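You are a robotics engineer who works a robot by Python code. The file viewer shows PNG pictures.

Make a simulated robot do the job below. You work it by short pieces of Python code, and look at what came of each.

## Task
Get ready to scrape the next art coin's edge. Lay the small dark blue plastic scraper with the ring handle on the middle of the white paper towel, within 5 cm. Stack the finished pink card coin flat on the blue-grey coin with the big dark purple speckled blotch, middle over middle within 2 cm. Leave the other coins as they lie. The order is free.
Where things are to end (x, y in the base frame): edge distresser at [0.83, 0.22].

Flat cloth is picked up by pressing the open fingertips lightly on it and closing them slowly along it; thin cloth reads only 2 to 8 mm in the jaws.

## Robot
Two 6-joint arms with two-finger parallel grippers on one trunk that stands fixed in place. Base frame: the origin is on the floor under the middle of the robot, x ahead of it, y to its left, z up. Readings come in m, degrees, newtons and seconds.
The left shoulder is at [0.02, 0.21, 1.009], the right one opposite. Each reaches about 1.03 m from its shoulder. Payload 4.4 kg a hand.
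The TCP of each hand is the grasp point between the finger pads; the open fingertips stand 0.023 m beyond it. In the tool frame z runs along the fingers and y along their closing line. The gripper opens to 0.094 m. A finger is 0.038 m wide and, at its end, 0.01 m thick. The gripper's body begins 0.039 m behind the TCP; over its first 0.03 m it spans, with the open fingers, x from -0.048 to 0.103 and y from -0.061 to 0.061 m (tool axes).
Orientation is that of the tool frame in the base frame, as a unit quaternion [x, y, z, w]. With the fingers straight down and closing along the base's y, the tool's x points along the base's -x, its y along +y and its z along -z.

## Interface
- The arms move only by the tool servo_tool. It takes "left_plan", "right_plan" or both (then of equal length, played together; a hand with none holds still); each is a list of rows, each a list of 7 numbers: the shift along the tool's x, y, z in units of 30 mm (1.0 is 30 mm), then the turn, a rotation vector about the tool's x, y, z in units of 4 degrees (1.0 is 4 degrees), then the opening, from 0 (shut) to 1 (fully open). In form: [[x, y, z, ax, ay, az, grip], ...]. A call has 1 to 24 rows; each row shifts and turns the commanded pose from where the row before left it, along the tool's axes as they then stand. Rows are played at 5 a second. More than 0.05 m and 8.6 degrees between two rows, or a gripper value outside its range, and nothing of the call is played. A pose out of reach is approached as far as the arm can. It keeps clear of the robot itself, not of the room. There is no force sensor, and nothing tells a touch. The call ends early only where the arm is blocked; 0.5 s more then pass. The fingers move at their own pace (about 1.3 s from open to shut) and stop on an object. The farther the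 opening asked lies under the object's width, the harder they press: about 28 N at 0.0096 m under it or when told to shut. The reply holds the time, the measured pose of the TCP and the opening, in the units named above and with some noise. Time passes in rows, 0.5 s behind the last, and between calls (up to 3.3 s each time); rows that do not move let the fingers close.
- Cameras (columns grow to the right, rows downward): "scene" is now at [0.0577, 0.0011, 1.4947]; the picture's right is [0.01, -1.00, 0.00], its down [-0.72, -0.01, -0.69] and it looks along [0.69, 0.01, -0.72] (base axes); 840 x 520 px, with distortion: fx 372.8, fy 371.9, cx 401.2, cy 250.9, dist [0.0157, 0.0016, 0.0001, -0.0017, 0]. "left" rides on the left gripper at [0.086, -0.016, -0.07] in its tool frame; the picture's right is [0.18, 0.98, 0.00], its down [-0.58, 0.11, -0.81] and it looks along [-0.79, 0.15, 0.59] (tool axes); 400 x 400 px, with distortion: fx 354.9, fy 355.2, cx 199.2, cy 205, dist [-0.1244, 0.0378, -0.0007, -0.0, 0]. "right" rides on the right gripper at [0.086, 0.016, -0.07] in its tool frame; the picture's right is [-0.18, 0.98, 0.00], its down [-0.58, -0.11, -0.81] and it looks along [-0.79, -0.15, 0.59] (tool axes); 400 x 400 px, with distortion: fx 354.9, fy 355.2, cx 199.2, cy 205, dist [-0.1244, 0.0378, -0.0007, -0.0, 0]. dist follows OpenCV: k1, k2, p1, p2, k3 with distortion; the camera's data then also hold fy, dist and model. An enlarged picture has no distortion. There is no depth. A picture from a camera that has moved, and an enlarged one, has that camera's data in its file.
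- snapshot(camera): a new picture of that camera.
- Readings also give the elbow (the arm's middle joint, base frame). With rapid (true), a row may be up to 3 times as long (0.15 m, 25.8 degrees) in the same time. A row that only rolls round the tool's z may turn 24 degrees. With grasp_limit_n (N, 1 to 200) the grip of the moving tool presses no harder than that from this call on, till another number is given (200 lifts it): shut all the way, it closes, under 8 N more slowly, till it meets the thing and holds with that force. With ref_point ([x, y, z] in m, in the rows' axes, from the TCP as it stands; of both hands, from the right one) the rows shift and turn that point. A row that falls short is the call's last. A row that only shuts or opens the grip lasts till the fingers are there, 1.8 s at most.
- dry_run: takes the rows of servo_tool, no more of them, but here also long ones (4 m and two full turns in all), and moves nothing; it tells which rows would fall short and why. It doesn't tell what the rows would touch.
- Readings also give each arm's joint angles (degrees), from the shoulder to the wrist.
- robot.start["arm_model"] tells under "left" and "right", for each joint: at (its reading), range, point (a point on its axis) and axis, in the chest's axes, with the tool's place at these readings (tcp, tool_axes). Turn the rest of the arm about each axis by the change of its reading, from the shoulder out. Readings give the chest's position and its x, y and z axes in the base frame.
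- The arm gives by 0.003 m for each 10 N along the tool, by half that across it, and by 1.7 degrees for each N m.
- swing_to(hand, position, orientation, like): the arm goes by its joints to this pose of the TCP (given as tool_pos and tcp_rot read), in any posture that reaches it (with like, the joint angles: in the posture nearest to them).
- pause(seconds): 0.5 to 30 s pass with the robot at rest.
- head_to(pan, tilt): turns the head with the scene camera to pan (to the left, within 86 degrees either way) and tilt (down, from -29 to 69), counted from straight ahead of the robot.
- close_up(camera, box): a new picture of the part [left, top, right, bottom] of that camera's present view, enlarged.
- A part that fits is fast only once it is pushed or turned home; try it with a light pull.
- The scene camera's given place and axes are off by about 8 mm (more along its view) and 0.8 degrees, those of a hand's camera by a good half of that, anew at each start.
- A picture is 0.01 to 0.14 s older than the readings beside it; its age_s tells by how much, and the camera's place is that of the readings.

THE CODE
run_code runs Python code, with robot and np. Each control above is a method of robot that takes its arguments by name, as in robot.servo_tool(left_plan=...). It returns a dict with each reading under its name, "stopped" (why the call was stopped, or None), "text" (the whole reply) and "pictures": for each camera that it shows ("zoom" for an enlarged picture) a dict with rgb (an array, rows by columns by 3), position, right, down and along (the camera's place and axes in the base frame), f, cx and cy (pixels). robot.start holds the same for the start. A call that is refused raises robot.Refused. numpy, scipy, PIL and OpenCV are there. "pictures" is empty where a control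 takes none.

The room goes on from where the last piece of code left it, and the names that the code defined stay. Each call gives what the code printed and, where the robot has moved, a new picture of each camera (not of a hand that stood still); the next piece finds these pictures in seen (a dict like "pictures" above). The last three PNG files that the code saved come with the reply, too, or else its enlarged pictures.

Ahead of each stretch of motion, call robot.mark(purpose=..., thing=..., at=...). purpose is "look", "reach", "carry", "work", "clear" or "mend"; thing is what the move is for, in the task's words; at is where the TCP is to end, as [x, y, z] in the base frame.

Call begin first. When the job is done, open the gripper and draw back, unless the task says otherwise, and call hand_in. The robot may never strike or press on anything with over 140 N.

Request:
begin()

```text
The code runs in /workdir/runs/start0.
time_s: 0.0
left_tool_pos: [0.6094, 0.21, 1.02]
left_tcp_rot: [0.0, 1.0, 0.0, 0.001]
left_opening: 0.0942
left_joint angles: [-12.4, 30.5, 0.0, 103.3, -24.7, 53.2, 28.5]
left_elbow: [0.2859, 0.2866, 1.3879]
right_tool_pos: [0.5602, -0.1953, 1.0181]
right_tcp_rot: [0.0, 1.0, 0.001, 0.0]
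right_opening: 0.0941
right_joint angles: [-14.8, 26.4, 0.0, 112.4, -25.8, 49.5, 33.1]
right_elbow: [0.2572, -0.2881, 1.4102]
chest position: [-0.0002, -0.0007, 1.0077]
chest axes: [[1.0, 0.0, 0.0], [0.0, 1.0, 0.0], [0.0, 0.0, 1.0]]
head pan, tilt: [0.7, 46.1]
at 0 s; pictures: scene, right, left
```

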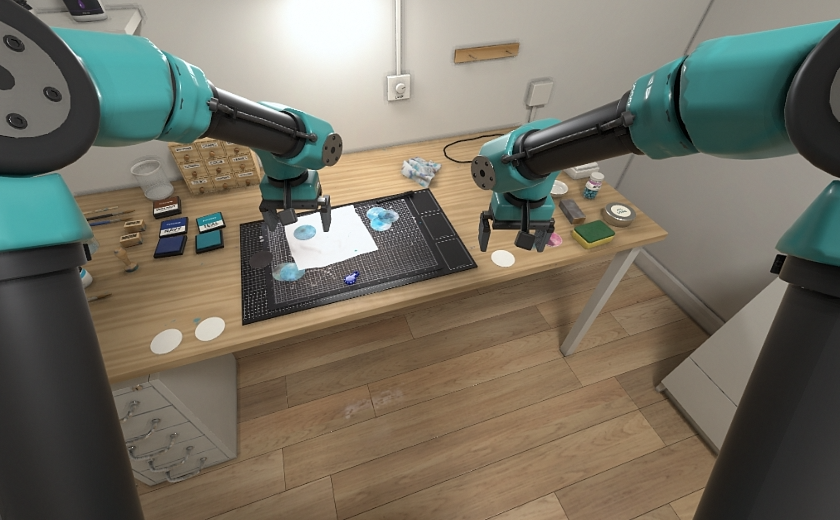

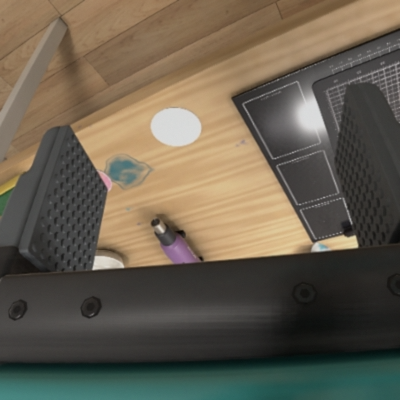

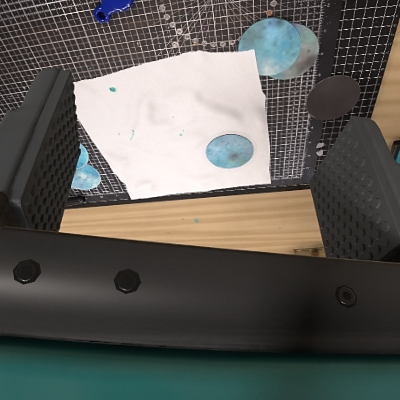

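```python
from PIL import Image
import cv2
print(robot.start.keys())
for k,v in robot.start['pictures'].items():
    print(k,{a:b for a,b in v.items() if a!='rgb'})
print(robot.start['arm_model'])
def sv(p,name):
    Image.fromarray(p['rgb']).save(name)
z1=robot.close_up(camera='scene',box=[230,180,430,320])['pictures']['zoom']
z2=robot.close_up(camera='scene',box=[470,170,670,300])['pictures']['zoom']
z3=robot.close_up(camera='left',box=[180,0,400,200])['pictures']['zoom']
print(z1['rgb'].shape,{a:b for a,b in z1.items() if a!='rgb'})
```

```text
dict_keys(['stopped', 'text', 'time_s', 'left_tool_pos', 'left_tcp_rot', 'left_opening', 'left_joint angles', 'left_elbow', 'right_tool_pos', 'right_tcp_rot', 'right_opening', 'right_joint angles', 'right_elbow', 'chest position', 'chest axes', 'head pan, tilt', 'pictures', 'arm_model'])
scene {'position': array([5.7700e-02, 1.1000e-03, 1.4947e+00]), 'right': array([ 0.0118, -0.9999,  0.    ]), 'down': array([-0.7203, -0.0085, -0.6936]), 'along': array([ 0.6936,  0.0082, -0.7203]), 'f': 372.8, 'cx': 401.2, 'cy': 250.9, 'fy': 371.9, 'dist': array([ 0.0157,  0.0016,  0.0001, -0.0017,  0.    ]), 'model': 'radial', 'age_s': 0.117}
right {'position': array([ 0.4752, -0.1778,  1.0884]), 'right': array([0.1835, 0.983 , 0.    ]), 'down': array([ 0.5825, -0.1087,  0.8056]), 'along': array([ 0.7919, -0.1478, -0.5925]), 'f': 354.9, 'cx': 199.2, 'cy': 205.0, 'fy': 355.2, 'dist': array([-0.1244,  0.0378, -0.0007, -0.    ,  0.    ]), 'model': 'radial', 'age_s': 0.119}
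left {'position': array([0.5228, 0.194 , 1.0898]), 'right': array([-1.852e-01,  9.826e-01,  1.000e-04]), 'down': array([0.5794, 0.1092, 0.8077]), 'along': array([ 0.7937,  0.1497, -0.5896]), 'f': 354.9, 'cx': 199.2, 'cy': 205.0, 'fy': 355.2, 'dist': array([-0.1244,  0.0378, -0.0007, -0.    ,  0.    ]), 'model': 'radial', 'age_s': 0.118}
{'left': {'at': [-12.37, 30.54, 0.0, 103.3, -24.7, 53.21, 28.53], 'range': [[-129.0, 129.0], [-84.0, 118.0], [0.0, 0.0], [2.0, 147.0], [-164.0, 164.0], [-115.0, 115.0], [-172.0, 172.0]], 'point': [[0.02, 0.1484, -0.1677], [0.02, 0.2096, 0.0], [0.0896, 0.2367, 0.1187], [0.2866, 0.2856, 0.3788], [0.3979, 0.2447, 0.3378], [0.609, 0.2104, 0.1872], [0.6091, 0.2104, 0.1172]], 'axis': [[0.0, 0.3429, 0.9394], [0.2142, 0.9176, -0.3349], [0.0, 0.0, 0.0], [0.2142, 0.9176, -0.3349], [-0.7044, 0.3826, 0.5978], [0.4774, 0.8787, 0.0001], [-0.0013, 0.0006, 1.0]], 'slides': [False, False, False, False, False, False, False], 'tcp': [0.6093, 0.2103, 0.0102], 'tool_axes': [[-1.0, -0.0003, -0.0013], [-0.0003, 1.0, -0.0006], [0.0013, -0.0006, -1.0]]}, 'right': {'at': [-14.8, 26.37, 0.0, 112.42, -25.82, 49.53, 33.15], 'range': [[-129.0, 129.0], [-84.0, 118.0], [0.0, 0.0], [2.0, 147.0], [-164.0, 164.0], [-115.0, 115.0], [-172.0, 172.0]], 'point': [[0.02, -0.1484, -0.1677], [0.02, -0.2096, 0.0], [0.0802, -0.2378, 0.1235], [0.2563, -0.2884, 0.3979], [0.3616, -0.2409, 0.349], [0.5607, -0.1953, 0.1856], [0.5607, -0.1953, 0.1156]], 'axis': [[0.0, 0.3429, -0.9394], [-0.2555, 0.9082, 0.3315], [0.0, 0.0, 0.0], [-0.2555, 0.9082, 0.3315], [0.637, 0.4161, -0.649], [-0.5468, 0.8373, 0.0001], [0.0, 0.0001, -1.0]], 'slides': [False, False, False, False, False, False, False], 'tcp': [0.5607, -0.1952, 0.0086], 'tool_axes': [[-1.0, 0.0, 0.0], [0.0, 1.0, 0.0001], [0.0, 0.0001, -1.0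]]}}
(519, 840, 3) {'position': array([5.7700e-02, 1.1000e-03, 1.4947e+00]), 'right': array([ 0.0118, -0.9999,  0.    ]), 'down': array([-0.7203, -0.0085, -0.6936]), 'along': array([ 0.6936,  0.0082, -0.7203]), 'f': 1380.1, 'cx': 681.8, 'cy': 263.0, 'age_s': 0.117}
at 0 s; pictures: 002_zoom.png, 003_zoom.png, 004_zoom.png
```

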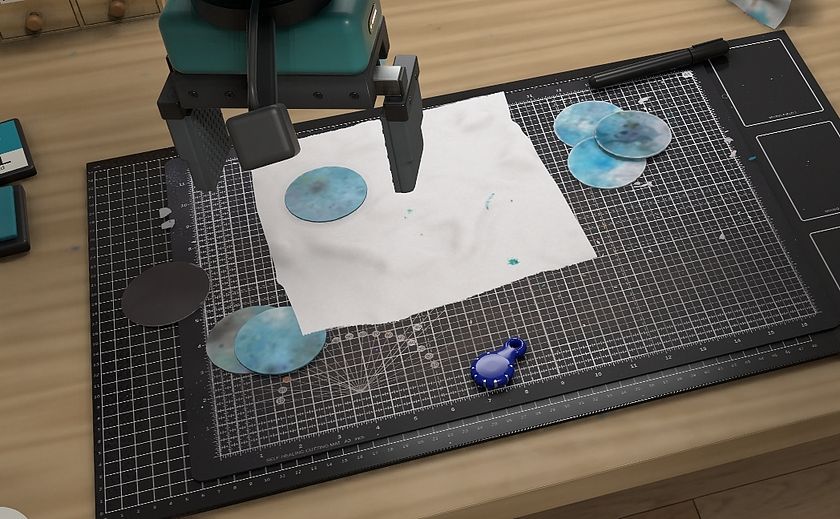

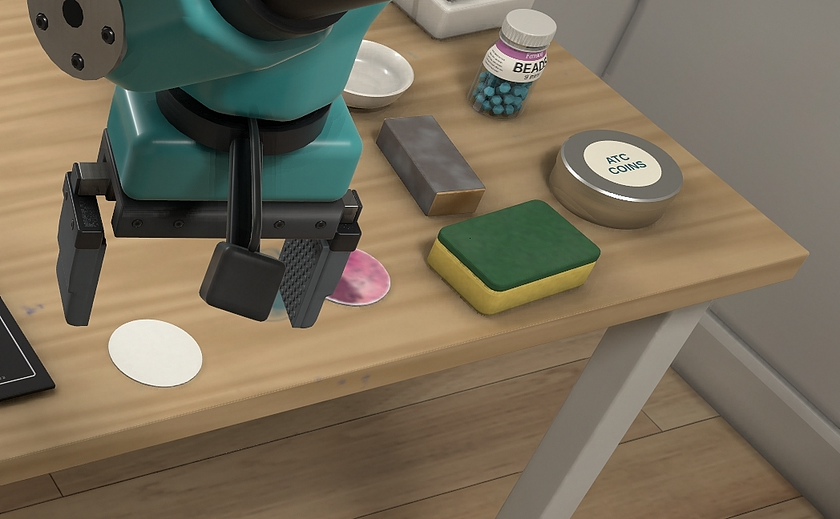

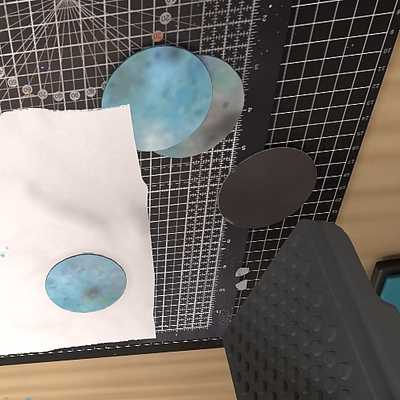

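```python
z4=robot.close_up(camera='scene',box=[350,195,420,245])['pictures']['zoom']
z5=robot.close_up(camera='scene',box=[325,255,385,300])['pictures']['zoom']
z6=robot.close_up(camera='scene',box=[520,215,590,265])['pictures']['zoom']
```

```text
at 0 s; pictures: 005_zoom.png, 006_zoom.png, 007_zoom.png
```

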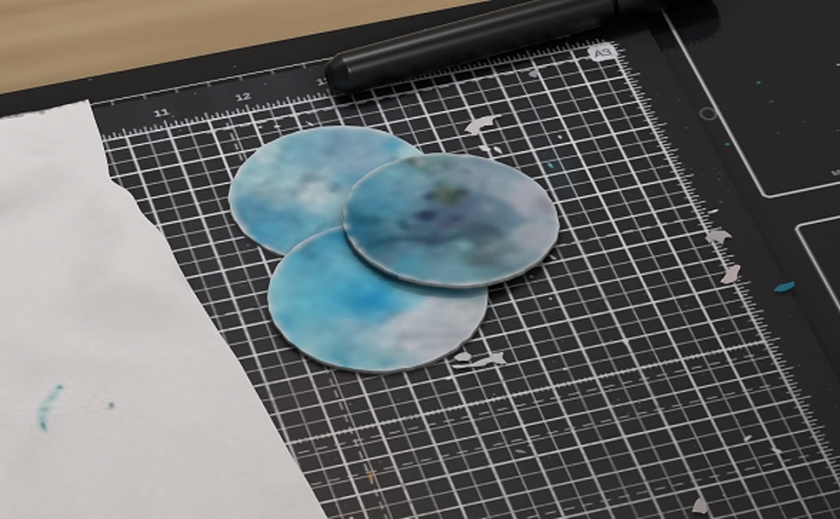

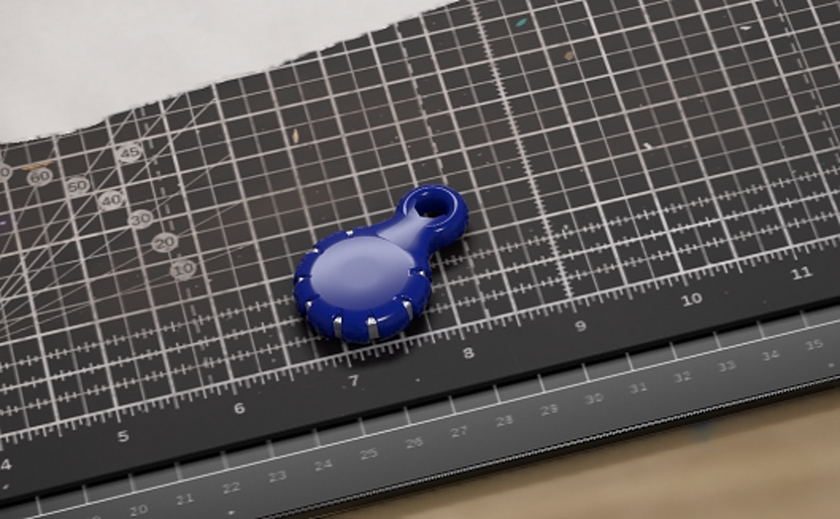

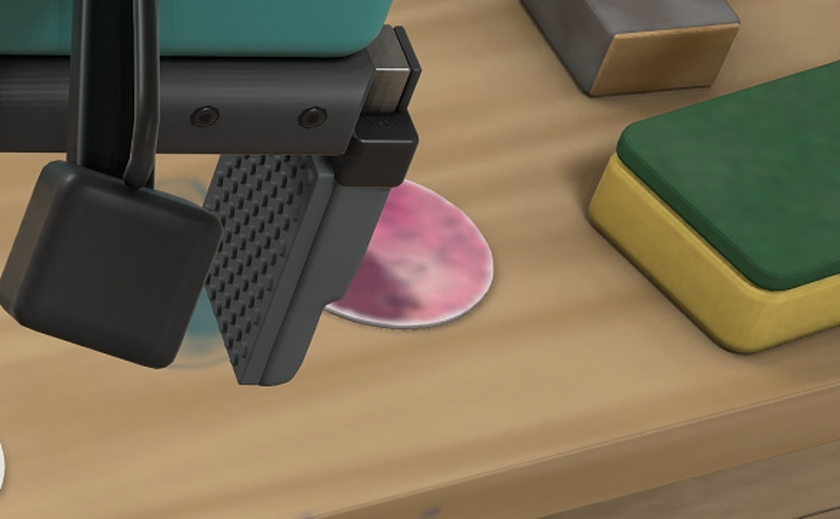

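```python
z7=robot.close_up(camera='scene',box=[245,215,335,290])['pictures']['zoom']
z8=robot.close_up(camera='right',box=[60,90,220,250])['pictures']['zoom']
z9=robot.close_up(camera='left',box=[60,0,180,120])['pictures']['zoom']
```

```text
at 0 s; pictures: 008_zoom.png, 009_zoom.png, 010_zoom.png
```

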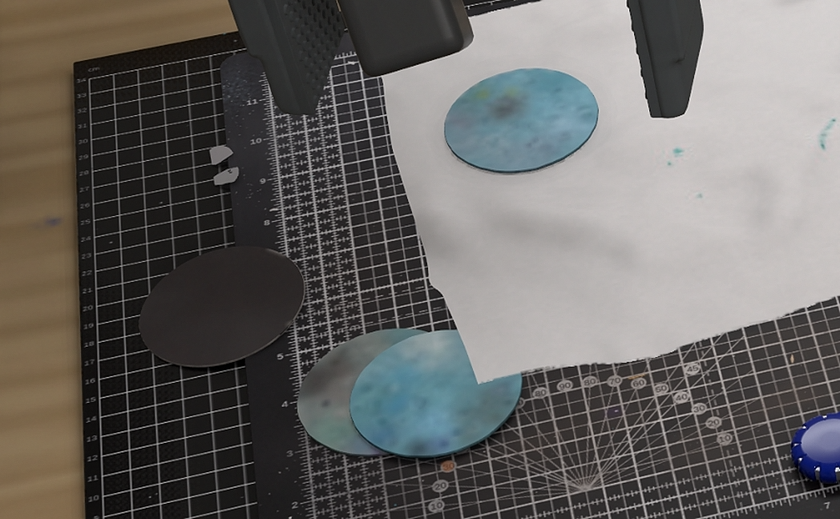

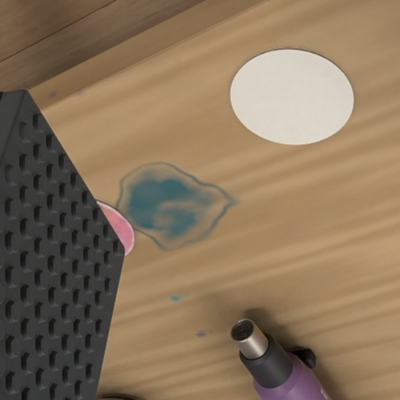

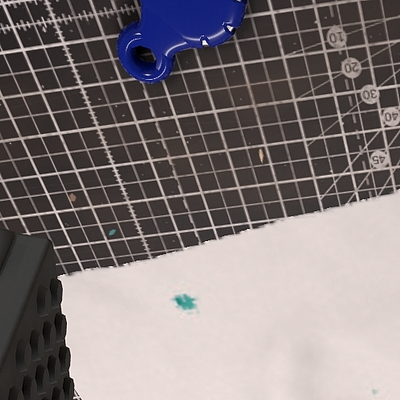

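```python
def ray(p,u,v):
    if 'dist' in p and p.get('dist') is not None:
        K=np.array([[p['f'],0,p['cx']],[0,p.get('fy',p['f']),p['cy']],[0,0,1]])
        x,y=cv2.undistortPoints(np.array([[[u,v]]],float),K,np.array(p['dist'],float))[0,0]
    else:
        x=(u-p['cx'])/p['f']; y=(v-p['cy'])/p.get('fy',p['f'])
    d=np.array(p['along'])+x*np.array(p['right'])+y*np.array(p['down'])
    return np.array(p['position']),d/np.linalg.norm(d)
def onz(p,u,v,z):
    o,d=ray(p,u,v); return o+d*(z-o[2])/d[2]
def tri(*obs):
    A=np.zeros((3,3));b=np.zeros(3);rs=[]
    for p,u,v in obs:
        o,d=ray(p,u,v);M=np.eye(3)-np.outer(d,d);A+=M;b+=M@o;rs.append((o,M))
    X=np.linalg.solve(A,b)
    return X,[np.linalg.norm(M@(X-o)) for o,M in rs]
def proj(p,X):
    d=np.array(X)-p['position']
    c=np.array([d@p['right'],d@p['down'],d@p['along']])
    if p.get('dist') is not None:
        K=np.array([[p['f'],0,p['cx']],[0,p.get('fy',p['f']),p['cy']],[0,0,1]])
        return cv2.projectPoints(c.reshape(1,1,3),np.zeros(3),np.zeros(3),K,np.array(p['dist'],float))[0].ravel()
    return np.array([p['cx']+p['f']*c[0]/c[2],p['cy']+p['f']*c[1]/c[2]])
np.set_printoptions(precision=4,suppress=True)
print('spot',tri((z1,513,261),(z9,185,301)))
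print('ring',tri((z5,433,204),(z9,146,55)))
print('towelcoin',tri((z7,521,119),(z3,86,283)))
print('dark',tri((z7,222,306),(z3,267,187)))
print('white',tri((z2,155,353),(z8,292,96)))
print('orange',tri((z7,447,466),(z3,158,36)))
print('corner',tri((z7,478,383),(z3,129,105)))
for z in (z1,z2,z3,z4,z5,z6,z7,z8,z9): print({a:b for a,b in z.items() if a!='rgb'})
```

```text
spot (array([0.7924, 0.1394, 0.7323]), [np.float64(2.788593261887379e-05), np.float64(2.788593261885765e-05)])
ring (array([0.6982, 0.129 , 0.7427]), [np.float64(0.001762927940098944), np.float64(0.0017629279400991178)])
towelcoin (array([0.9238, 0.3199, 0.6767]), [np.float64(0.0013160939206081402), np.float64(0.0013160939206082623)])
dark (array([0.7354, 0.3875, 0.7565]), [np.float64(0.0029585761798198783), np.float64(0.0029585761798198986)])
white (array([ 0.734 , -0.2569,  0.7738]), [np.float64(0.005580113233959563), np.float64(0.005580113233959626)])
orange (array([0.6665, 0.2884, 0.7413]), [np.float64(0.0027649997446838577), np.float64(0.0027649997446838486)])
corner (array([0.7096, 0.2859, 0.7387]), [np.float64(0.002716105306901717), np.float64(0.0027161053069018485)])
{'position': array([0.0577, 0.0011, 1.4947]), 'right': array([ 0.0118, -0.9999,  0.    ]), 'down': array([-0.7203, -0.0085, -0.6936]), 'along': array([ 0.6936,  0.0082, -0.7203]), 'f': 1380.1, 'cx': 681.8, 'cy': 263.0, 'age_s': 0.117}
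{'position': array([0.0577, 0.0011, 1.4947]), 'right': array([ 0.0118, -0.9999,  0.    ]), 'down': array([-0.7203, -0.0085, -0.6936]), 'along': array([ 0.6936,  0.0082, -0.7203]), 'f': 1486.1, 'cx': -250.5, 'cy': 323.1, 'age_s': 0.117}
{'position': array([0.5228, 0.194 , 1.0898]), 'right': array([-0.1852,  0.9826,  0.0001]), 'down': array([0.5794, 0.1092, 0.8077]), 'along': array([ 0.7937,  0.1497, -0.5896]), 'f': 601.0, 'cx': 33.8, 'cy': 374.5, 'age_s': 0.118}
{'position': array([0.0577, 0.0011, 1.4947]), 'right': array([ 0.0118, -0.9999,  0.    ]), 'down': array([-0.7203, -0.0085, -0.6936]), 'along': array([ 0.6936,  0.0082, -0.7203]), 'f': 3862.5, 'cx': 587.4, 'cy': 580.1, 'age_s': 0.117}
{'position': array([0.0577, 0.0011, 1.4947]), 'right': array([ 0.0118, -0.9999,  0.    ]), 'down': array([-0.7203, -0.0085, -0.6936]), 'along': array([ 0.6936,  0.0082, -0.7203]), 'f': 4294.7, 'cx': 951.7, 'cy': -47.7, 'age_s': 0.117}
{'position': array([0.0577, 0.0011, 1.4947]), 'right': array([ 0.0118, -0.9999,  0.    ]), 'down': array([-0.7203, -0.0085, -0.6936]), 'along': array([ 0.6936,  0.0082, -0.7203]), 'f': 3862.5, 'cx': -1172.1, 'cy': 372.7, 'age_s': 0.117}
{'position': array([0.0577, 0.0011, 1.4947]), 'right': array([ 0.0118, -0.9999,  0.    ]), 'down': array([-0.7203, -0.0085, -0.6936]), 'along': array([ 0.6936,  0.0082, -0.7203]), 'f': 2577.8, 'cx': 1185.8, 'cy': 248.7, 'age_s': 0.117}
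{'position': array([ 0.4752, -0.1778,  1.0884]), 'right': array([0.1835, 0.983 , 0.    ]), 'down': array([ 0.5825, -0.1087,  0.8056]), 'along': array([ 0.7919, -0.1478, -0.5925]), 'f': 862.1, 'cx': 348.8, 'cy': 288.0, 'age_s': 0.119}
{'position': array([0.5228, 0.194 , 1.0898]), 'right': array([-0.1852,  0.9826,  0.0001]), 'down': array([0.5794, 0.1092, 0.8077]), 'along': array([ 0.7937,  0.1497, -0.5896]), 'f': 1081.9, 'cx': 454.0, 'cy': 660.7, 'age_s': 0.118}
at 0 s; pictures: none, as the robot has not moved
```

```python
for z in (0.73,0.74,0.75,0.76,0.77):
    a=onz(z5,123,436,z);b=onz(z5,802,273,z)
    c=onz(z5,212,495,z);d=onz(z5,820,344,z)
    print(z,np.linalg.norm(a-b)/6,np.linalg.norm(c-d)/14, 'coin',np.linalg.norm(onz(z4,343,220,z)-onz(z4,560,220,z)),np.linalg.norm(onz(z4,451,153,z)-onz(z4,451,287,z)))
    print('  towel',[onz(z1,*q,z)[:2] for q in [(303,335),(597,258),(504,91),(250,150)]], np.mean([onz(z1,*q,z) for q in [(303,335),(597,258),(504,91),(250,150)]],0))
    print('  L: ring',onz(z9,146,55,z+.01),onz(z5,433,204,z+.01),'spot',onz(z9,185,301,z),onz(z1,513,261,z))
    print('  R: white',onz(z8,292,96,z),onz(z2,155,353,z))
```

```text
0.73 0.026247293000837963 0.00997830452594746 coin 0.06552491415995351 0.061754865006641235
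  towel [array([0.7176, 0.2864]), array([0.7986, 0.0753]), array([1.0009, 0.1677]), array([0.9208, 0.3719])] [0.8595 0.2253 0.73  ]
  L: ring [0.6981 0.1298 0.74  ] [0.7023 0.1285 0.74  ] spot [0.7941 0.1391 0.73  ] [0.7947 0.1398 0.73  ]
  R: white [ 0.777  -0.2653  0.73  ] [ 0.7683 -0.2747  0.73  ]
0.74 0.02590405652900799 0.009847818001481042 coin 0.06466804330654753 0.06094729517524786
  towel [array([0.7089, 0.2826]), array([0.789 , 0.0744]), array([0.9886, 0.1655]), array([0.9095, 0.3671])] [0.849  0.2224 0.74  ]
  L: ring [0.6931 0.1316 0.75  ] [0.6938 0.1268 0.75  ] spot [0.7866 0.1406 0.74  ] [0.785 0.138 0.74 ]
  R: white [ 0.7686 -0.2628  0.74  ] [ 0.759  -0.2711  0.74  ]
0.75 0.02556082005717802 0.009717331477014613 coin 0.06381117245314158 0.060139725343854714
  towel [array([0.7003, 0.2789]), array([0.7793, 0.0734]), array([0.9763, 0.1633]), array([0.8982, 0.3622])] [0.8385 0.2195 0.75  ]
  L: ring [0.6881 0.1335 0.76  ] [0.6852 0.1251 0.76  ] spot [0.779  0.1422 0.75  ] [0.7754 0.1362 0.75  ]
  R: white [ 0.7602 -0.2604  0.75  ] [ 0.7497 -0.2675  0.75  ]
0.76 0.025217583585348046 0.00958684495254819 coin 0.06295430159973564 0.05933215551246135
  towel [array([0.6917, 0.2752]), array([0.7696, 0.0724]), array([0.9639, 0.1611]), array([0.8869, 0.3574])] [0.828  0.2165 0.76  ]
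  L: ring [0.683  0.1353 0.77  ] [0.6767 0.1234 0.77  ] spot [0.7715 0.1437 0.76  ] [0.7657 0.1344 0.76  ]
  R: white [ 0.7518 -0.2579  0.76  ] [ 0.7404 -0.2639  0.76  ]
0.77 0.02487434711351807 0.009456358428081764 coin 0.062097430746329674 0.0585245856810682
  towel [array([0.6831, 0.2714]), array([0.7599, 0.0714]), array([0.9516, 0.159 ]), array([0.8756, 0.3525])] [0.8175 0.2136 0.77  ]
  L: ring [0.678  0.1372 0.78  ] [0.6682 0.1218 0.78  ] spot [0.764  0.1452 0.77  ] [0.7561 0.1326 0.77  ]
  R: white [ 0.7433 -0.2555  0.77  ] [ 0.7311 -0.2603  0.77  ]
at 0 s; pictures: none, as the robot has not moved
```

```python
from scipy.spatial.transform import Rotation as Rot
from scipy.optimize import least_squares
AM=robot.start['arm_model']; CH=np.array([0,0,1.009])
def fk(h,q,full=False):
    m=AM[h]; R=np.eye(3); t=np.zeros(3); pts=[]
    for i in range(7):
        a=np.array(m['axis'][i]); p=np.array(m['point'][i])
        pts.append(R@p+t+CH)
        if np.linalg.norm(a)<.5: continue
        Ri=Rot.from_rotvec(a/np.linalg.norm(a)*np.radians(q[i]-m['at'][i])).as_matrix()
        t=t+R@(p-Ri@p); R=R@Ri
    P=R@np.array(m['tcp'])+t+CH; Rt=R@np.array(m['tool_axes']).T
    return (P,Rt,pts) if full else (P,Rt)
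IDX=[0,1,3,4,5,6]
def ik(h,P,R,q0=None):
    m=AM[h]; q0=np.array(m['at'] if q0 is None else q0,float); rg=np.array(m['range'])[IDX]
    def f(x):
        q=np.zeros(7);q[IDX]=x
        p,r=fk(h,q)
        return np.r_[(p-P),0.2*Rot.from_matrix(r@R.T).as_rotvec()]
    s=least_squares(f,np.clip(q0[IDX],rg[:,0]+.1,rg[:,1]-.1),bounds=(rg[:,0],rg[:,1]),x_scale=50)
    q=np.zeros(7);q[IDX]=s.x
    return q,np.linalg.norm(s.fun)
R0=np.diag([-1.,1,-1])
def ori(yaw,lean,flip=False):
    # fingers lean toward heading yaw
    R=Rot.from_euler('z',yaw,degrees=True).as_matrix()@Rot.from_euler('y',-lean,degrees=True).as_matrix()@R0
    return R@np.diag([-1,-1,1.]) if flip else R
print('blotch',onz(z4,451,220,.758),'pink',onz(z6,405,251,.752),'scr',onz(z5,362,275,.765),onz(z5,433,206,.765),'towelcoin',onz(z7,521,119,.756))
B=onz(z4,451,220,.758)
for yaw in (-20,0,15,30,45):
  for lean in (10,15,20,25,30,35,40):
    R=ori(yaw,lean); P=B+np.array([0,0,0.0])-0.023*R[:,2]
    q,e=ik('right',P,R)
    print(yaw,lean,round(e,4),q.round(0))
```

```text
blotch [0.912  0.0509 0.758 ] pink [ 0.8245 -0.424   0.752 ] scr [0.6603 0.1379 0.765 ] [0.6804 0.1242 0.765 ] towelcoin [0.841  0.2883 0.756 ]
-20 10 0.0407 [-20.  94.   0.  17. -29.  62.  48.]
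-20 15 0.0304 [-20.  95.   0.  18. -33.  60.  51.]
-20 20 0.0203 [-20.  95.   0.  18. -37.  58.  54.]
-20 25 0.0106 [-20.  96.   0.  19. -42.  56.  57.]
-20 30 0.0013 [-21.  96.   0.  20. -47.  54.  61.]
-20 35 0.0 [-20.  89.   0.  39. -61.  45.  77.]
-20 40 0.0 [-19.  87.   0.  47. -75.  42.  90.]
0 10 0.0371 [-19.  94.   0.  16. -26.  61.  27.]
0 15 0.0248 [-19.  95.   0.  17. -28.  59.  28.]
0 20 0.0127 [-19.  95.   0.  17. -30.  56.  30.]
0 25 0.0008 [-19.  95.   0.  18. -33.  53.  32.]
0 30 0.0 [-19.  86.   0.  41. -47.  38.  47.]
0 35 0.0 [-18.  83.   0.  52. -63.  30.  64.]
0 40 0.0 [-16.  81.   0.  59. -84.  26.  83.]
15 10 0.0364 [-19.  94.   0.  16. -23.  61.  10.]
15 15 0.0238 [-19.  94.   0.  16. -23.  58.  11.]
15 20 0.0113 [-18.  95.   0.  16. -24.  55.  11.]
15 25 0.0 [-18.  92.   0.  23. -26.  48.  13.]
15 30 0.0 [-18.  85.   0.  41. -35.  34.  23.]
15 35 0.0 [-17.  82.   0.  52. -49.  23.  38.]
15 40 0.0 [-14.  79.   0.  61. -78.  15.  65.]
30 10 0.0375 [-18.  94.   0.  15. -20.  61.  -6.]
30 15 0.0255 [-18.  94.   0.  15. -19.  59.  -7.]
30 20 0.0138 [-18.  94.   0.  15. -17.  56.  -8.]
30 25 0.0023 [-17.  94.   0.  15. -16.  53.  -9.]
30 30 0.0 [-17.  87.   0.  34. -18.  37.  -6.]
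30 35 0.0 [-16.  83.   0.  43. -20.  26.  -4.]
30 40 0.0 [-16.  81.   0.  50. -23.  17.  -1.]
45 10 0.0404 [-18.  94.   0.  15. -17.  62. -23.]
45 15 0.03 [-17.  94.   0.  14. -14.  60. -24.]
45 20 0.0198 [-17.  94.   0.  14. -11.  57. -26.]
45 25 0.0101 [-16.  94.   0.  13.  -8.  55. -29.]
45 30 0.0007 [-15.  94.   0.  12.  -4.  53. -31.]
45 35 0.0159 [  -4.   84.    0.   40. -164.  -31.  122.]
45 40 0.0 [  -4.   84.    0.   41. -164.  -28.  122.]
at 0 s; pictures: none, as the robot has not moved
```

```python
f1=robot.close_up(camera='right',box=[0,110,130,280])['pictures']['zoom']
f2=robot.close_up(camera='right',box=[290,70,400,260])['pictures']['zoom']
f3=robot.close_up(camera='scene',box=[470,200,560,260])['pictures']['zoom']
```

```text
at 0 s; pictures: 011_zoom.png, 012_zoom.png, 013_zoom.png
```

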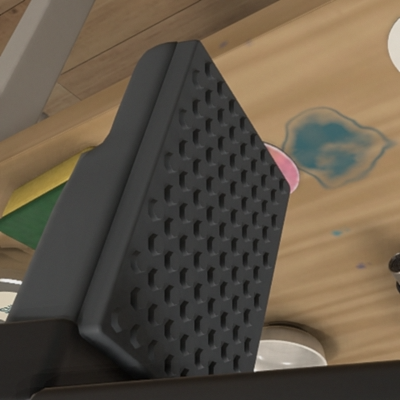

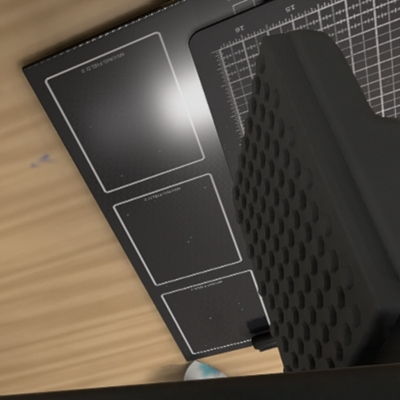

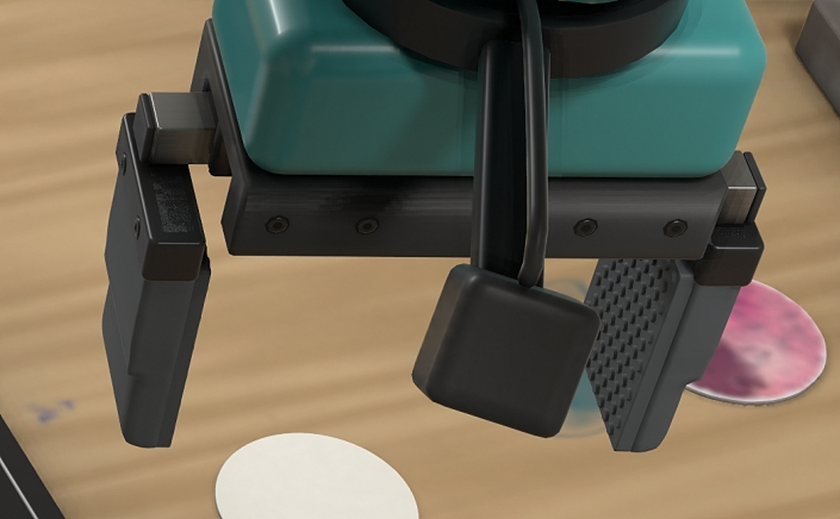

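```python
S=robot.start
def pose(r,h): return np.array(r[h+'_tool_pos']),Rot.from_quat(r[h+'_tcp_rot']).as_matrix()
def on_tool_y(p,u,v,P,R,y):
    o,d=ray(p,u,v); o=R.T@(o-P); d=R.T@d
    return o+d*(y-o[1])/d[1]
P,R=pose(S,'right')
for uv in [(198,41),(290,187),(254,370),(101,330),(143,375)]:
    print(uv,on_tool_y(f1,*uv,P,R,-0.047))
for uv in [(262,40),(232,197),(283,368)]:
    print(uv,on_tool_y(f2,*uv,P,R,0.047))
for uv in [(172,445),(128,444),(613,451),(657,448),(582,350)]:
    print(uv,on_tool_y(f3,*uv,P,R,0.047 if uv[0]<400 else -0.047))
print('sponge',[onz(z2,*q,.75) for q in [(428,265),(487,315),(590,280)]],[onz(z2,*q,.78) for q in [(438,236),(495,291),(602,252),(538,199)]])
print('edge',[onz(z2,*q,.75) for q in [(0,462),(400,362),(808,253)]])
print('block',[onz(z2,*q,.75) for q in [(428,216),(478,211),(378,148)]])
```

```text
(198, 41) [ 0.0077 -0.047   0.0314]
(290, 187) [-0.0311 -0.047   0.0314]
(254, 370) [-0.0313 -0.047  -0.009 ]
(101, 330) [ 0.0078 -0.047  -0.0223]
(143, 375) [-0.0026 -0.047  -0.0235]
(262, 40) [0.0215 0.047  0.0123]
(232, 197) [-0.0099  0.047   0.0129]
(283, 368) [-0.0108  0.047  -0.0197]
(172, 445) [0.0302 0.047  0.0134]
(128, 444) [-0.0009  0.047   0.0454]
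(613, 451) [ 0.0282 -0.047   0.016 ]
(657, 448) [ 0.045  -0.047  -0.0025]
(582, 350) [-0.0011 -0.047   0.0148]
sponge [array([ 0.8389, -0.4802,  0.75  ]), array([ 0.7887, -0.5061,  0.75  ]), array([ 0.8247, -0.5914,  0.75  ])] [array([ 0.8372, -0.4769,  0.78  ]), array([ 0.7823, -0.4987,  0.78  ]), array([ 0.822 , -0.5866,  0.78  ]), array([ 0.8777, -0.5617,  0.78  ])]
edge [array([ 0.6536, -0.1517,  0.75  ]), array([ 0.7434, -0.4322,  0.75  ]), array([ 0.8548, -0.7609,  0.75  ])]
block [array([ 0.8919, -0.4963,  0.75  ]), array([ 0.898 , -0.5355,  0.75  ]), array([ 0.9714, -0.4813,  0.75  ])]
at 0 s; pictures: none, as the robot has not moved
```

```python
from scipy.spatial.transform import Slerp
from scipy.interpolate import CubicSpline, PchipInterpolator
CMD={h:pose(S,h) for h in ('left','right')}
GR={'left':1.0,'right':1.0}
WMAX=0.0942
def rows_from(h,poses,grips):
    P,R=CMD[h]; rows=[]
    for (P2,R2),g in zip(poses,grips):
        s=R.T@(P2-P)/0.03; r=np.degrees(Rot.from_matrix(R.T@R2).as_rotvec())/4
        rows.append([*map(float,s),*map(float,r),float(np.clip(g,0,1))]); P,R=P2,R2
    return rows
def path(h,Pt,Rt=None,g=None,n=None,via=None,rfrac=1.0,gfrac=0.7,vmax=0.04):
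    P,R=CMD[h]; Pt=np.array(Pt,float); Rt=R if Rt is None else Rt; g=GR[h] if g is None else g
    pts=np.array([P]+[np.array(v,float) for v in (via or [])]+[Pt])
    d=np.r_[0,np.cumsum(np.linalg.norm(np.diff(pts,axis=0),axis=1))]
    L=max(d[-1],1e-9)
    if len(pts)>2: f=PchipInterpolator(d/L,pts)
    else: f=lambda s:P+(Pt-P)*s
    ang=np.degrees(Rot.from_matrix(R.T@Rt).magnitude())
    if n is None: n=int(max(2,np.ceil(1.5*L/vmax),np.ceil(1.5*ang/7.5/rfrac)))
    sl=Slerp([0,1],Rot.from_matrix([R,Rt])); ss=lambda t:(lambda u:u*u*(3-2*u))(min(max(t,0),1))
    poses=[(np.array(f(ss(k/n))),sl(ss(k/n/rfrac)).as_matrix()) for k in range(1,n+1)]
    grips=[GR[h]+(g-GR[h])*min(1,k/n/gfrac) for k in range(1,n+1)]
    return poses,grips
def play(h,poses,grips,**kw):
    rows=rows_from(h,poses,grips)
    r=robot.servo_tool(**{h+'_plan':rows},**kw)
    CMD[h]=poses[-1]; GR[h]=grips[-1]
    P,R=pose(r,h)
    print(h,'t',r['time_s'],'rows',len(rows),'stopped',r['stopped'],'pos',P,'err',(P-CMD[h][0])*1000,'rot err',np.degrees(Rot.from_matrix(R@CMD[h][1].T).as_rotvec()),'open',r[h+'_opening'])
    return r
def dry(h,poses,grips):
    r=robot.dry_run(**{h+'_plan':rows_from(h,poses,grips)}); print(r['text'])
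tgt=np.array([0.662,0.139,0.83])
pl=path('left',tgt,ori(-34,0),g=0.062/WMAX)
dry('left',*pl)
robot.mark(purpose='reach',thing='dark blue plastic scraper',at=[0.662,0.139,0.78])
rL1=play('left',*pl)
print(rL1['text'])
```

```text
every row is in reach
left t 2.0 rows 8 stopped None pos [0.6615 0.1363 0.8286] err [-0.5 -2.7 -1.4] rot err [-0.0761  0.1431 -0.0791] open 0.0613
time_s: 2.0
left_tool_pos: [0.6615, 0.1363, 0.8286]
left_tcp_rot: [0.293, 0.956, -0.001, -0.001]
left_opening: 0.0613
left_joint angles: [-11.2, 51.8, 0.0, 99.0, -32.9, 38.1, 4.8]
left_elbow: [0.4016, 0.2254, 1.2758]
right_tool_pos: [0.5601, -0.1953, 1.0182]
right_tcp_rot: [0.0, 1.0, 0.001, 0.0]
right_opening: 0.0941
right_joint angles: [-14.8, 26.4, 0.0, 112.4, -25.8, 49.5, 33.2]
right_elbow: [0.2572, -0.2881, 1.4102]
left joints allow a turn about the tool's z of: [170.0, -160.0]
chest position: [-0.0002, -0.0007, 1.0077]
chest axes: [[1.0, 0.0001, 0.0], [-0.0001, 1.0, 0.0], [0.0, 0.0, 1.0]]
head pan, tilt: [0.7, 46.1]
at 2 s; pictures: scene, left
```

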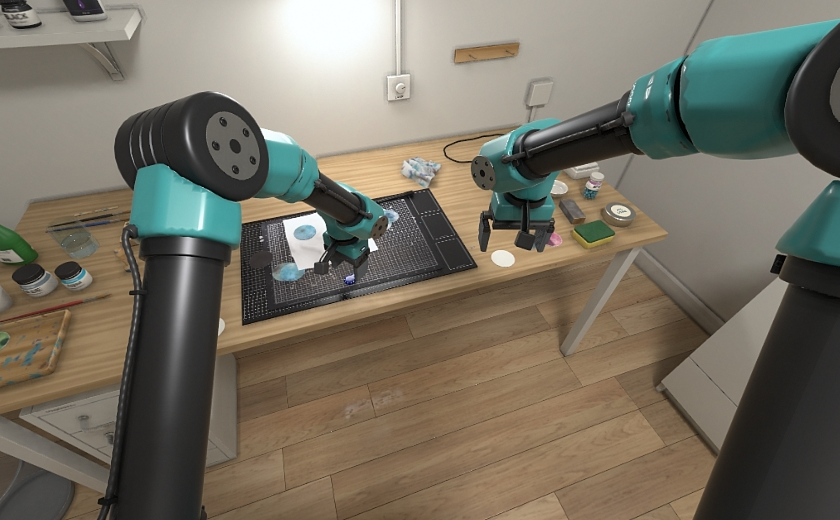

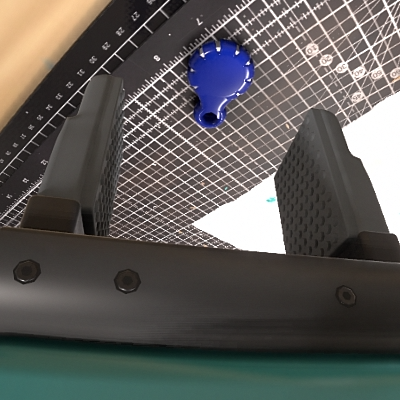

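```python
L1=seen['left']
print({a:b for a,b in L1.items() if a!='rgb'})
rr=robot.close_up(camera='left',box=[120,0,300,180]); a1=rr['pictures']['zoom']; print(rr['text'])
a2=robot.close_up(camera='left',box=[230,20,400,240])['pictures']['zoom']
a3=robot.close_up(camera='left',box=[0,40,200,240])['pictures']['zoom']
for a in (a1,a2,a3): print({k:b for k,b in a.items() if k!='rgb'})
def big(p,name,s=2):
    Image.fromarray(p['rgb']).resize((p['rgb'].shape[1]*s,p['rgb'].shape[0]*s),Image.BICUBIC).save(name)
big(a1,'a1.png');big(a2,'a2.png');big(a3,'a3.png')
```

```text
{'position': array([0.5815, 0.1715, 0.8995]), 'right': array([ 0.3975,  0.9176, -0.0006]), 'down': array([ 0.5434, -0.2349,  0.8059]), 'along': array([ 0.7395, -0.3206, -0.592 ]), 'f': 354.9, 'cx': 199.2, 'cy': 205.0, 'fy': 355.2, 'dist': array([-0.1244,  0.0378, -0.0007, -0.    ,  0.    ]), 'model': 'radial', 'age_s': 0.119}
2.11 times; it has an f, cx and cy of its own
{'position': array([0.5815, 0.1715, 0.8995]), 'right': array([ 0.3975,  0.9176, -0.0006]), 'down': array([ 0.5434, -0.2349,  0.8059]), 'along': array([ 0.7395, -0.3206, -0.592 ]), 'f': 747.1, 'cx': 175.7, 'cy': 452.5, 'age_s': 0.119}
{'position': array([0.5815, 0.1715, 0.8995]), 'right': array([ 0.3975,  0.9176, -0.0006]), 'down': array([ 0.5434, -0.2349,  0.8059]), 'along': array([ 0.7395, -0.3206, -0.592 ]), 'f': 606.0, 'cx': 22.2, 'cy': 337.6, 'age_s': 0.119}
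{'position': array([0.5815, 0.1715, 0.8995]), 'right': array([ 0.3975,  0.9176, -0.0006]), 'down': array([ 0.5434, -0.2349,  0.8059]), 'along': array([ 0.7395, -0.3206, -0.592 ]), 'f': 667.3, 'cx': 398.4, 'cy': 330.4, 'age_s': 0.119}
at 2 s; pictures: a1.png, a2.png, a3.png
```

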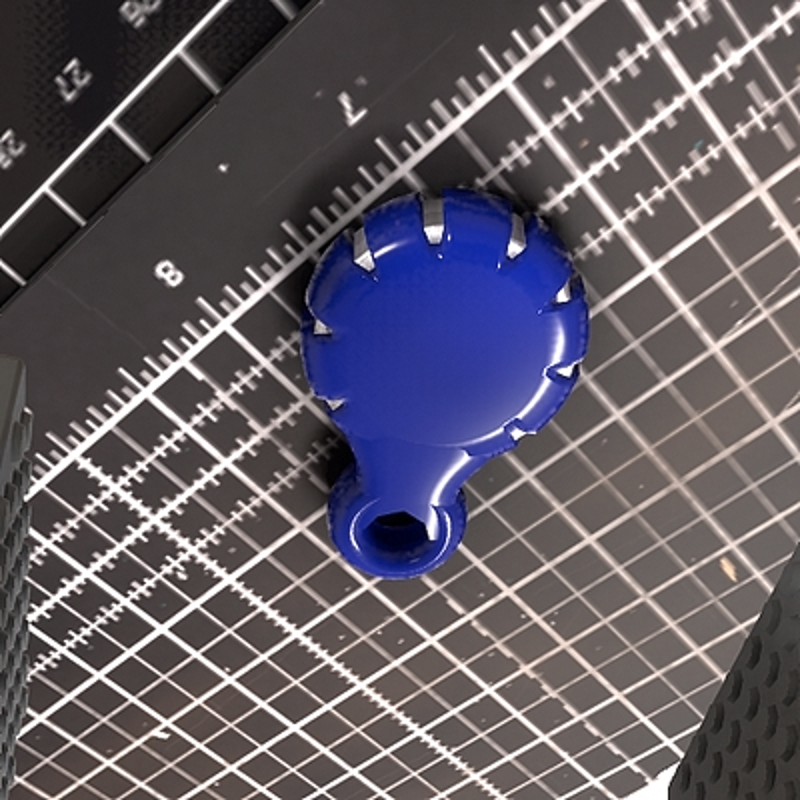

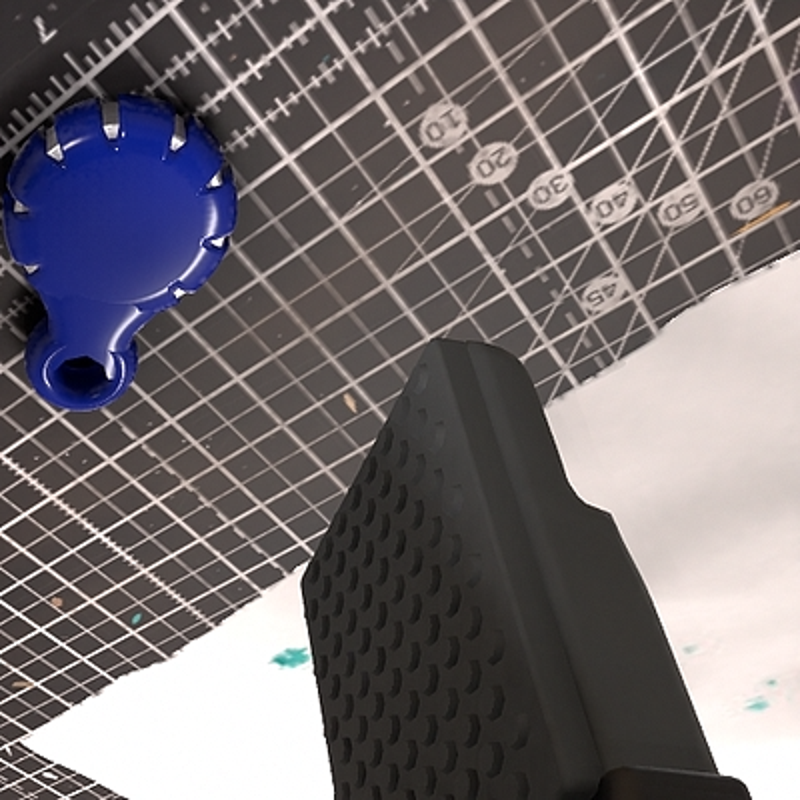

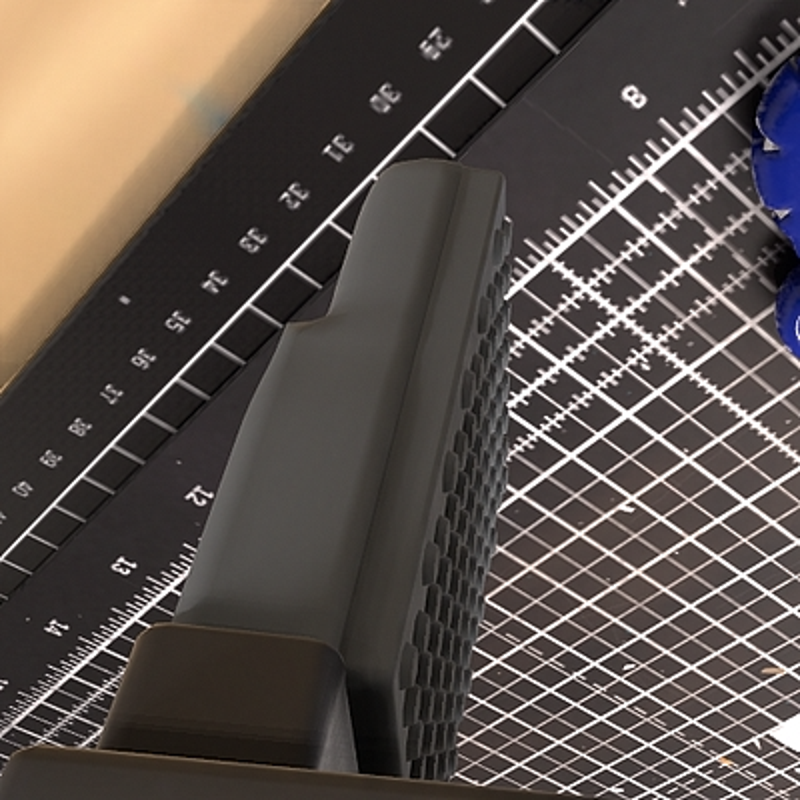

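```python
def adj(p,cam,cal):
    # cal[cam] = 6-vector: shift and rotation in the camera's own axes
    c=cal[cam]; Rc=np.array([p['right'],p['down'],p['along']]).T
    U,_,Vt=np.linalg.svd(Rc); Rc=U@Vt
    q=dict(p); q['position']=np.array(p['position'])+Rc@c[:3]; Rn=Rc@Rot.from_rotvec(c[3:]).as_matrix()
    q['right'],q['down'],q['along']=Rn.T
    return q
H=lambda u,v:(u/2-.25,v/2-.25)
FE={ # name: (on mat?, observations)
'10':(1,[(z9,'left',338,37),(a2,'left',*H(444,125)),(z5,'scene',183,269)]),
'20':(1,[(z9,'left',351,67),(a2,'left',*H(493,163)),(z5,'scene',164,242)]),
'30':(1,[(z9,'left',371,94),(a2,'left',*H(550,189)),(z5,'scene',141,218)]),
'40':(1,[(z9,'left',392,117),(a2,'left',*H(613,203)),(z5,'scene',111,200)]),
'45':(1,[(z9,'left',380,159),(a2,'left',*H(604,293)),(z5,'scene',130,152)]),
'of':(1,[(z9,'left',261,155),(a2,'left',*H(350,400)),(z5,'scene',296,135)]),
'tf':(1,[(z9,'left',112,232),(a2,'left',*H(137,619)),(z5,'scene',521,22)]),
'bf':(1,[(z9,'left',73,198),(a2,'left',*H(57,603)),(z5,'scene',569,56)]),
'7':(1,[(a1,'left',*H(350,108)),(z5,'scene',354,381)]),
'8':(1,[(a1,'left',*H(168,272)),(z5,'scene',468,353)]),
'wf':(1,[(a1,'left',*H(162,734)),(z5,'scene',648,147)]),
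'or':(1,[(z3,'left',158,36),(z7,'scene',447,466)]),
'spot':(0,[(z9,'left',185,301),(a2,'left',*H(290,657)),(z1,'scene',513,261)]),
'corner':(0,[(z3,'left',129,105),(z7,'scene',478,383)]),
'tcoin':(0,[(z3,'left',86,283),(z7,'scene',521,119)]),
'white':(2,[(z8,'right',292,96),(z2,'scene',155,353)]),
}
def toolpt(p,h,x):
    # a point fixed in the tool frame, through the picture's own nominal camera pose
    Rc=np.array([p['right'],p['down'],p['along']]).T
    return np.array(p['position'])+Rc@(RCT[h].T@(np.array(x)-PCT[h]))
RCT={};PCT={}
for h in ('left','right'):
    P,R=pose(S,h); p=S['pictures'][h]
    RCT[h]=R.T@np.array([p['right'],p['down'],p['along']]).T; PCT[h]=R.T@(p['position']-P); print(h,PCT[h],RCT[h])
PCT={'left':np.array([.086,-.016,-.07]),'right':np.array([.086,.016,-.07])}
L0=S['pictures']['left']
FI=[(a2,'left',*H(437,339),(1,.0307)),(a2,'left',*H(301,580),(-1,.0307)),(a3,'left',*H(504,175),(1,-.0307)),
    (L0,'left',70,69,(1,-.0471)),(L0,'left',352,118,(1,.0471)),(L0,'left',309,187,(-1,.0471)),
    (f1,'right',198,41,(1,-.0471)),(f1,'right',290,187,(-1,-.0471)),(f2,'right',262,40,(1,.0471)),(f2,'right',232,197,(-1,.0471))]
def bundle(verbose=True):
    names=list(FE); cams=['scene','left','right']
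    X0=[onz(FE[n][1][0][0],*FE[n][1][0][2:],.753) for n in names]
    def un(x): return {c:x[6*i:6*i+6] for i,c in enumerate(cams)},x[18],x[19],x[20],x[21:].reshape(-1,3)
    def f(x):
        cal,zm,zt,hw,X=un(x); r=[]
        for c in cams:
            k=1 if c=='scene' else .55
            r+=list(cal[c][:3]/(.008*k))+list(cal[c][3:]/np.radians(.8*k))
        r+=[(hw-.018)/.001,(zm-zt-.004)/.002]
        for n,Xi in zip(names,X):
            on,obs=FE[n]
            r.append({1:(Xi[2]-zm)/.0002,0:(Xi[2]-zm-.003)/.003,2:(Xi[2]-zt-.001)/.0007,3:(Xi[2]-zt)/.0002,4:(Xi[2]-zm-.005)/.01}[on])
            for p,c,u,v in obs:
                dist=np.linalg.norm(Xi-p['position']); sg=np.hypot(1.2,p['f']*(.0003 if c!='scene' else .0002)/dist)
                r+=list((proj(adj(p,c,cal),Xi)-[u,v])/sg)
        for p,c,u,v,(sx,y) in FI:
            r+=list((proj(adj(p,c,cal),toolpt(p,c,[sx*hw,y,.023]))-[u,v])/(p['f']*.0005/.13))
        return np.array(r)
    s=least_squares(f,np.r_[np.zeros(18),.753,.749,.018,np.ravel(X0)],x_scale=.001,loss='soft_l1',f_scale=2)
    cal,zm,zt,hw,X=un(s.x); sd=np.sqrt(np.diag(np.linalg.inv(s.jac.T@s.jac)))
    print('cost',s.cost,len(s.fun),'max',np.abs(s.fun).max(),'zmat',zm,sd[18],'ztable',zt,sd[19],'hw',hw)
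    for c in cams: print(c,cal[c][:3]*1000,np.degrees(cal[c][3:]))
    if verbose:
        for n,Xi in zip(names,X): print(n,Xi)
    return cal,zm,zt,dict(zip(names,X))
CAL,ZM,ZT,XX=bundle()
A=lambda p,c:adj(p,c,CAL)
print('7-8',np.linalg.norm(XX['7']-XX['8']))
print('ring',tri((A(z5,'scene'),433,204),(A(z9,'left'),146,57),(A(a1,'left'),*H(395,535))))
print('notch',tri((A(z5,'scene'),372,322),(A(a1,'left'),*H(366,262))),tri((A(z5,'scene'),339,321),(A(a1,'left'),*H(434,236))))
for dz in (.004,.007,.01):
    l=onz(A(a1,'left'),*H(301,345),ZM+dz);r_=onz(A(a1,'left'),*H(591,315),ZM+dz)
    print(dz,'disc',(l+r_)/2,np.linalg.norm(l-r_),'ring',onz(A(a1,'left'),*H(396,520),ZM+dz),'scene',onz(A(z5,'scene'),362,285,ZM+dz))
```

```text
left [ 0.0865 -0.016  -0.07  ] [[ 0.1852 -0.581  -0.7925]
 [ 0.9826  0.1092  0.1497]
 [-0.0005 -0.8065  0.5912]]
right [ 0.085   0.0176 -0.0703] [[-0.1835 -0.5825 -0.7919]
 [ 0.983  -0.1071 -0.149 ]
 [ 0.002  -0.8058  0.5922]]
cost 14.88202770886603 138 max 2.0767966458646656 zmat 0.7537529428823592 0.0010893646700995787 ztable 0.7499712991016957 0.0022492841856334997 hw 0.01814443491056792
scene [-1.796  -3.616   2.6149] [ 0.0602  0.0336 -0.4456]
left [-2.5528  3.1342 -0.3357] [ 0.6442 -0.397  -0.4524]
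right [-2.1021 -1.408  -4.6177] [-0.2668 -0.4629 -0.2788]
10 [0.6753 0.1812 0.7537]
20 [0.683  0.1863 0.7538]
30 [0.6899 0.1928 0.7537]
40 [0.6954 0.2003 0.7537]
45 [0.7098 0.1982 0.7537]
of [0.7156 0.1607 0.7537]
tf [0.7526 0.1119 0.7538]
bf [0.7421 0.0998 0.7538]
7 [0.6446 0.1393 0.7537]
8 [0.6526 0.115  0.7538]
wf [0.7141 0.0795 0.7537]
or [0.6601 0.2814 0.7538]
spot [0.775  0.1362 0.7548]
corner [0.6986 0.2774 0.7563]
tcoin [0.8429 0.2892 0.7573]
white [ 0.758  -0.2667  0.751 ]
7-8 0.025601802294212283
ring (array([0.6885, 0.1262, 0.7613]), [np.float64(0.0006822567205440253), np.float64(0.0007518830017358752), np.float64(0.00012037329226413827)])
notch (array([0.6565, 0.136 , 0.7596]), [np.float64(0.00016444804063769068), np.float64(0.00016444804063774706)]) (array([0.6567, 0.1433, 0.7595]), [np.float64(0.00016401415804282772), np.float64(0.00016401415804293893)])
0.004 disc [0.668  0.1402 0.7578] 0.030860565530129856 ring [0.6891 0.126  0.7578] scene [0.6683 0.1398 0.7578]
0.007 disc [0.6662 0.1408 0.7608] 0.030219742795704687 ring [0.6869 0.1269 0.7608] scene [0.6658 0.1392 0.7608]
0.01 disc [0.6644 0.1414 0.7638] 0.029578920061279424 ring [0.6847 0.1278 0.7638] scene [0.6634 0.1387 0.7638]
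at 2 s; pictures: none, as the robot has not moved
```

```python
for i in range(3):
    r=robot.snapshot(camera='left'); print(r.keys(), r['text'], r['pictures']['left']['position'])
print(fk('left',rL1['left_joint angles']), CMD['left'])
```

```text
dict_keys(['stopped', 'text', 'taken', 'pictures']) taken [0.5815 0.1715 0.8995]
dict_keys(['stopped', 'text', 'taken', 'pictures']) taken [0.5815 0.1715 0.8995]
dict_keys(['stopped', 'text', 'taken', 'pictures']) taken [0.5815 0.1715 0.8995]
(array([0.6618, 0.1373, 0.8288]), array([[-0.8279,  0.5609, -0.002 ],
       [ 0.5609,  0.8279, -0.0009],
       [ 0.0012, -0.0019, -1.    ]])) (array([0.662, 0.139, 0.83 ]), array([[-0.829 ,  0.5592, -0.    ],
       [ 0.5592,  0.829 , -0.    ],
       [-0.    , -0.    , -1.    ]]))
at 2 s; pictures: none, as the robot has not moved
```

```python
G=np.array([0.6700,0.1397,0.7795])
robot.mark(purpose='reach',thing='dark blue plastic scraper',at=G.tolist())
po,gr=path('left',G,ori(-34,0),g=0.05/WMAX,n=5)
rL2=play('left',po,gr)
L2=robot.snapshot(camera='left')['pictures']['left']
rL3=play('left',[po[-1]],[0.0],grasp_limit_n=12)
```

```text
left t 3.6 rows 5 stopped None pos [0.67   0.1396 0.7794] err [ 0.  -0.1 -0.1] rot err [ 0.      0.     -0.2981] open 0.0503
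left t 5.3 rows 1 stopped None pos [0.6698 0.1395 0.7794] err [-0.2 -0.2 -0.1] rot err [ 0.      0.     -0.0791] open 0.0299
at 5 s; pictures: scene, left
```

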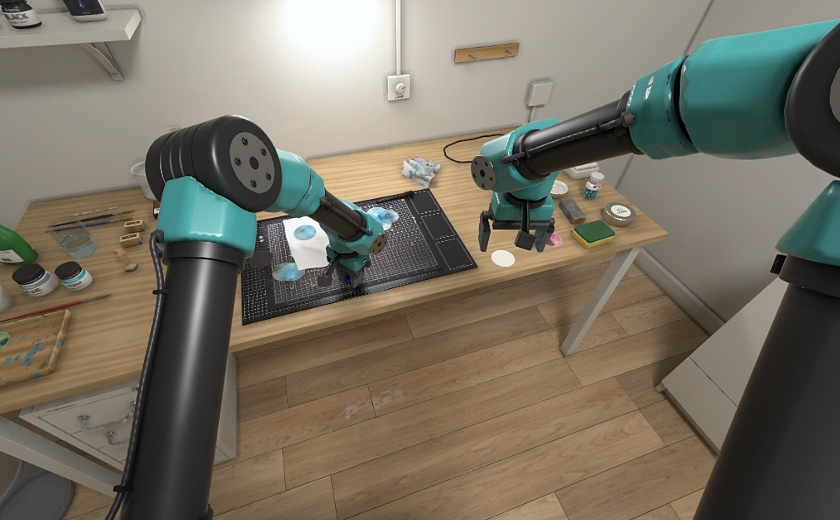

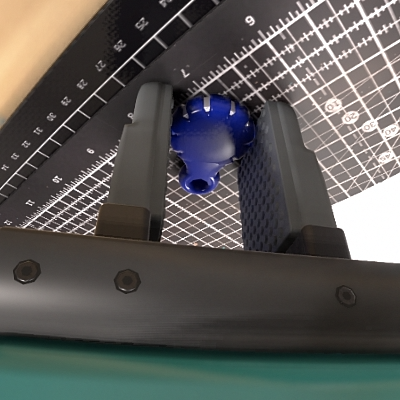

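```python
print('towel',[onz(A(z1,'scene'),*q,.755) for q in [(303,335),(597,258),(504,91)]], onz(A(z7,'scene'),383,45,.755))
T=np.array([0.829,0.217,0.7815])
P0=CMD['left'][0]
po,gr=path('left',T+[0,0,0.018],ori(-20,0),n=9,via=[P0+[0.006,0.003,0.028],(P0+T)/2+[0,0,0.05],T+[-0.012,-0.006,0.036]])
print(np.array([p for p,_ in po]))
dry('left',po+[(T,ori(-20,0))],gr+[0])
robot.mark(purpose='carry',thing='dark blue plastic scraper',at=T.tolist())
rL4=play('left',po,gr)
b1=robot.close_up(camera='left',box=[80,20,380,250])['pictures']['zoom']
```

```text
towel [array([0.6995, 0.2778, 0.755 ]), array([0.7802, 0.0743, 0.755 ]), array([0.9753, 0.1647, 0.755 ])] [0.8906 0.3587 0.755 ]
[[0.6707 0.1401 0.788 ]
 [0.6754 0.1424 0.8064]
 [0.6916 0.1503 0.8186]
 [0.7246 0.1663 0.8281]
 [0.7586 0.1828 0.8302]
 [0.7907 0.1982 0.826 ]
 [0.8141 0.2096 0.8189]
 [0.8255 0.2153 0.8066]
 [0.829  0.217  0.7995]]
every row is in reach
left t 7.5 rows 9 stopped None pos [0.8288 0.2185 0.7983] err [-0.2  1.5 -1.2] rot err [-0.2258  0.0398 -0.2816] open 0.0298
at 8 s; pictures: scene, left, 029_zoom.png
```

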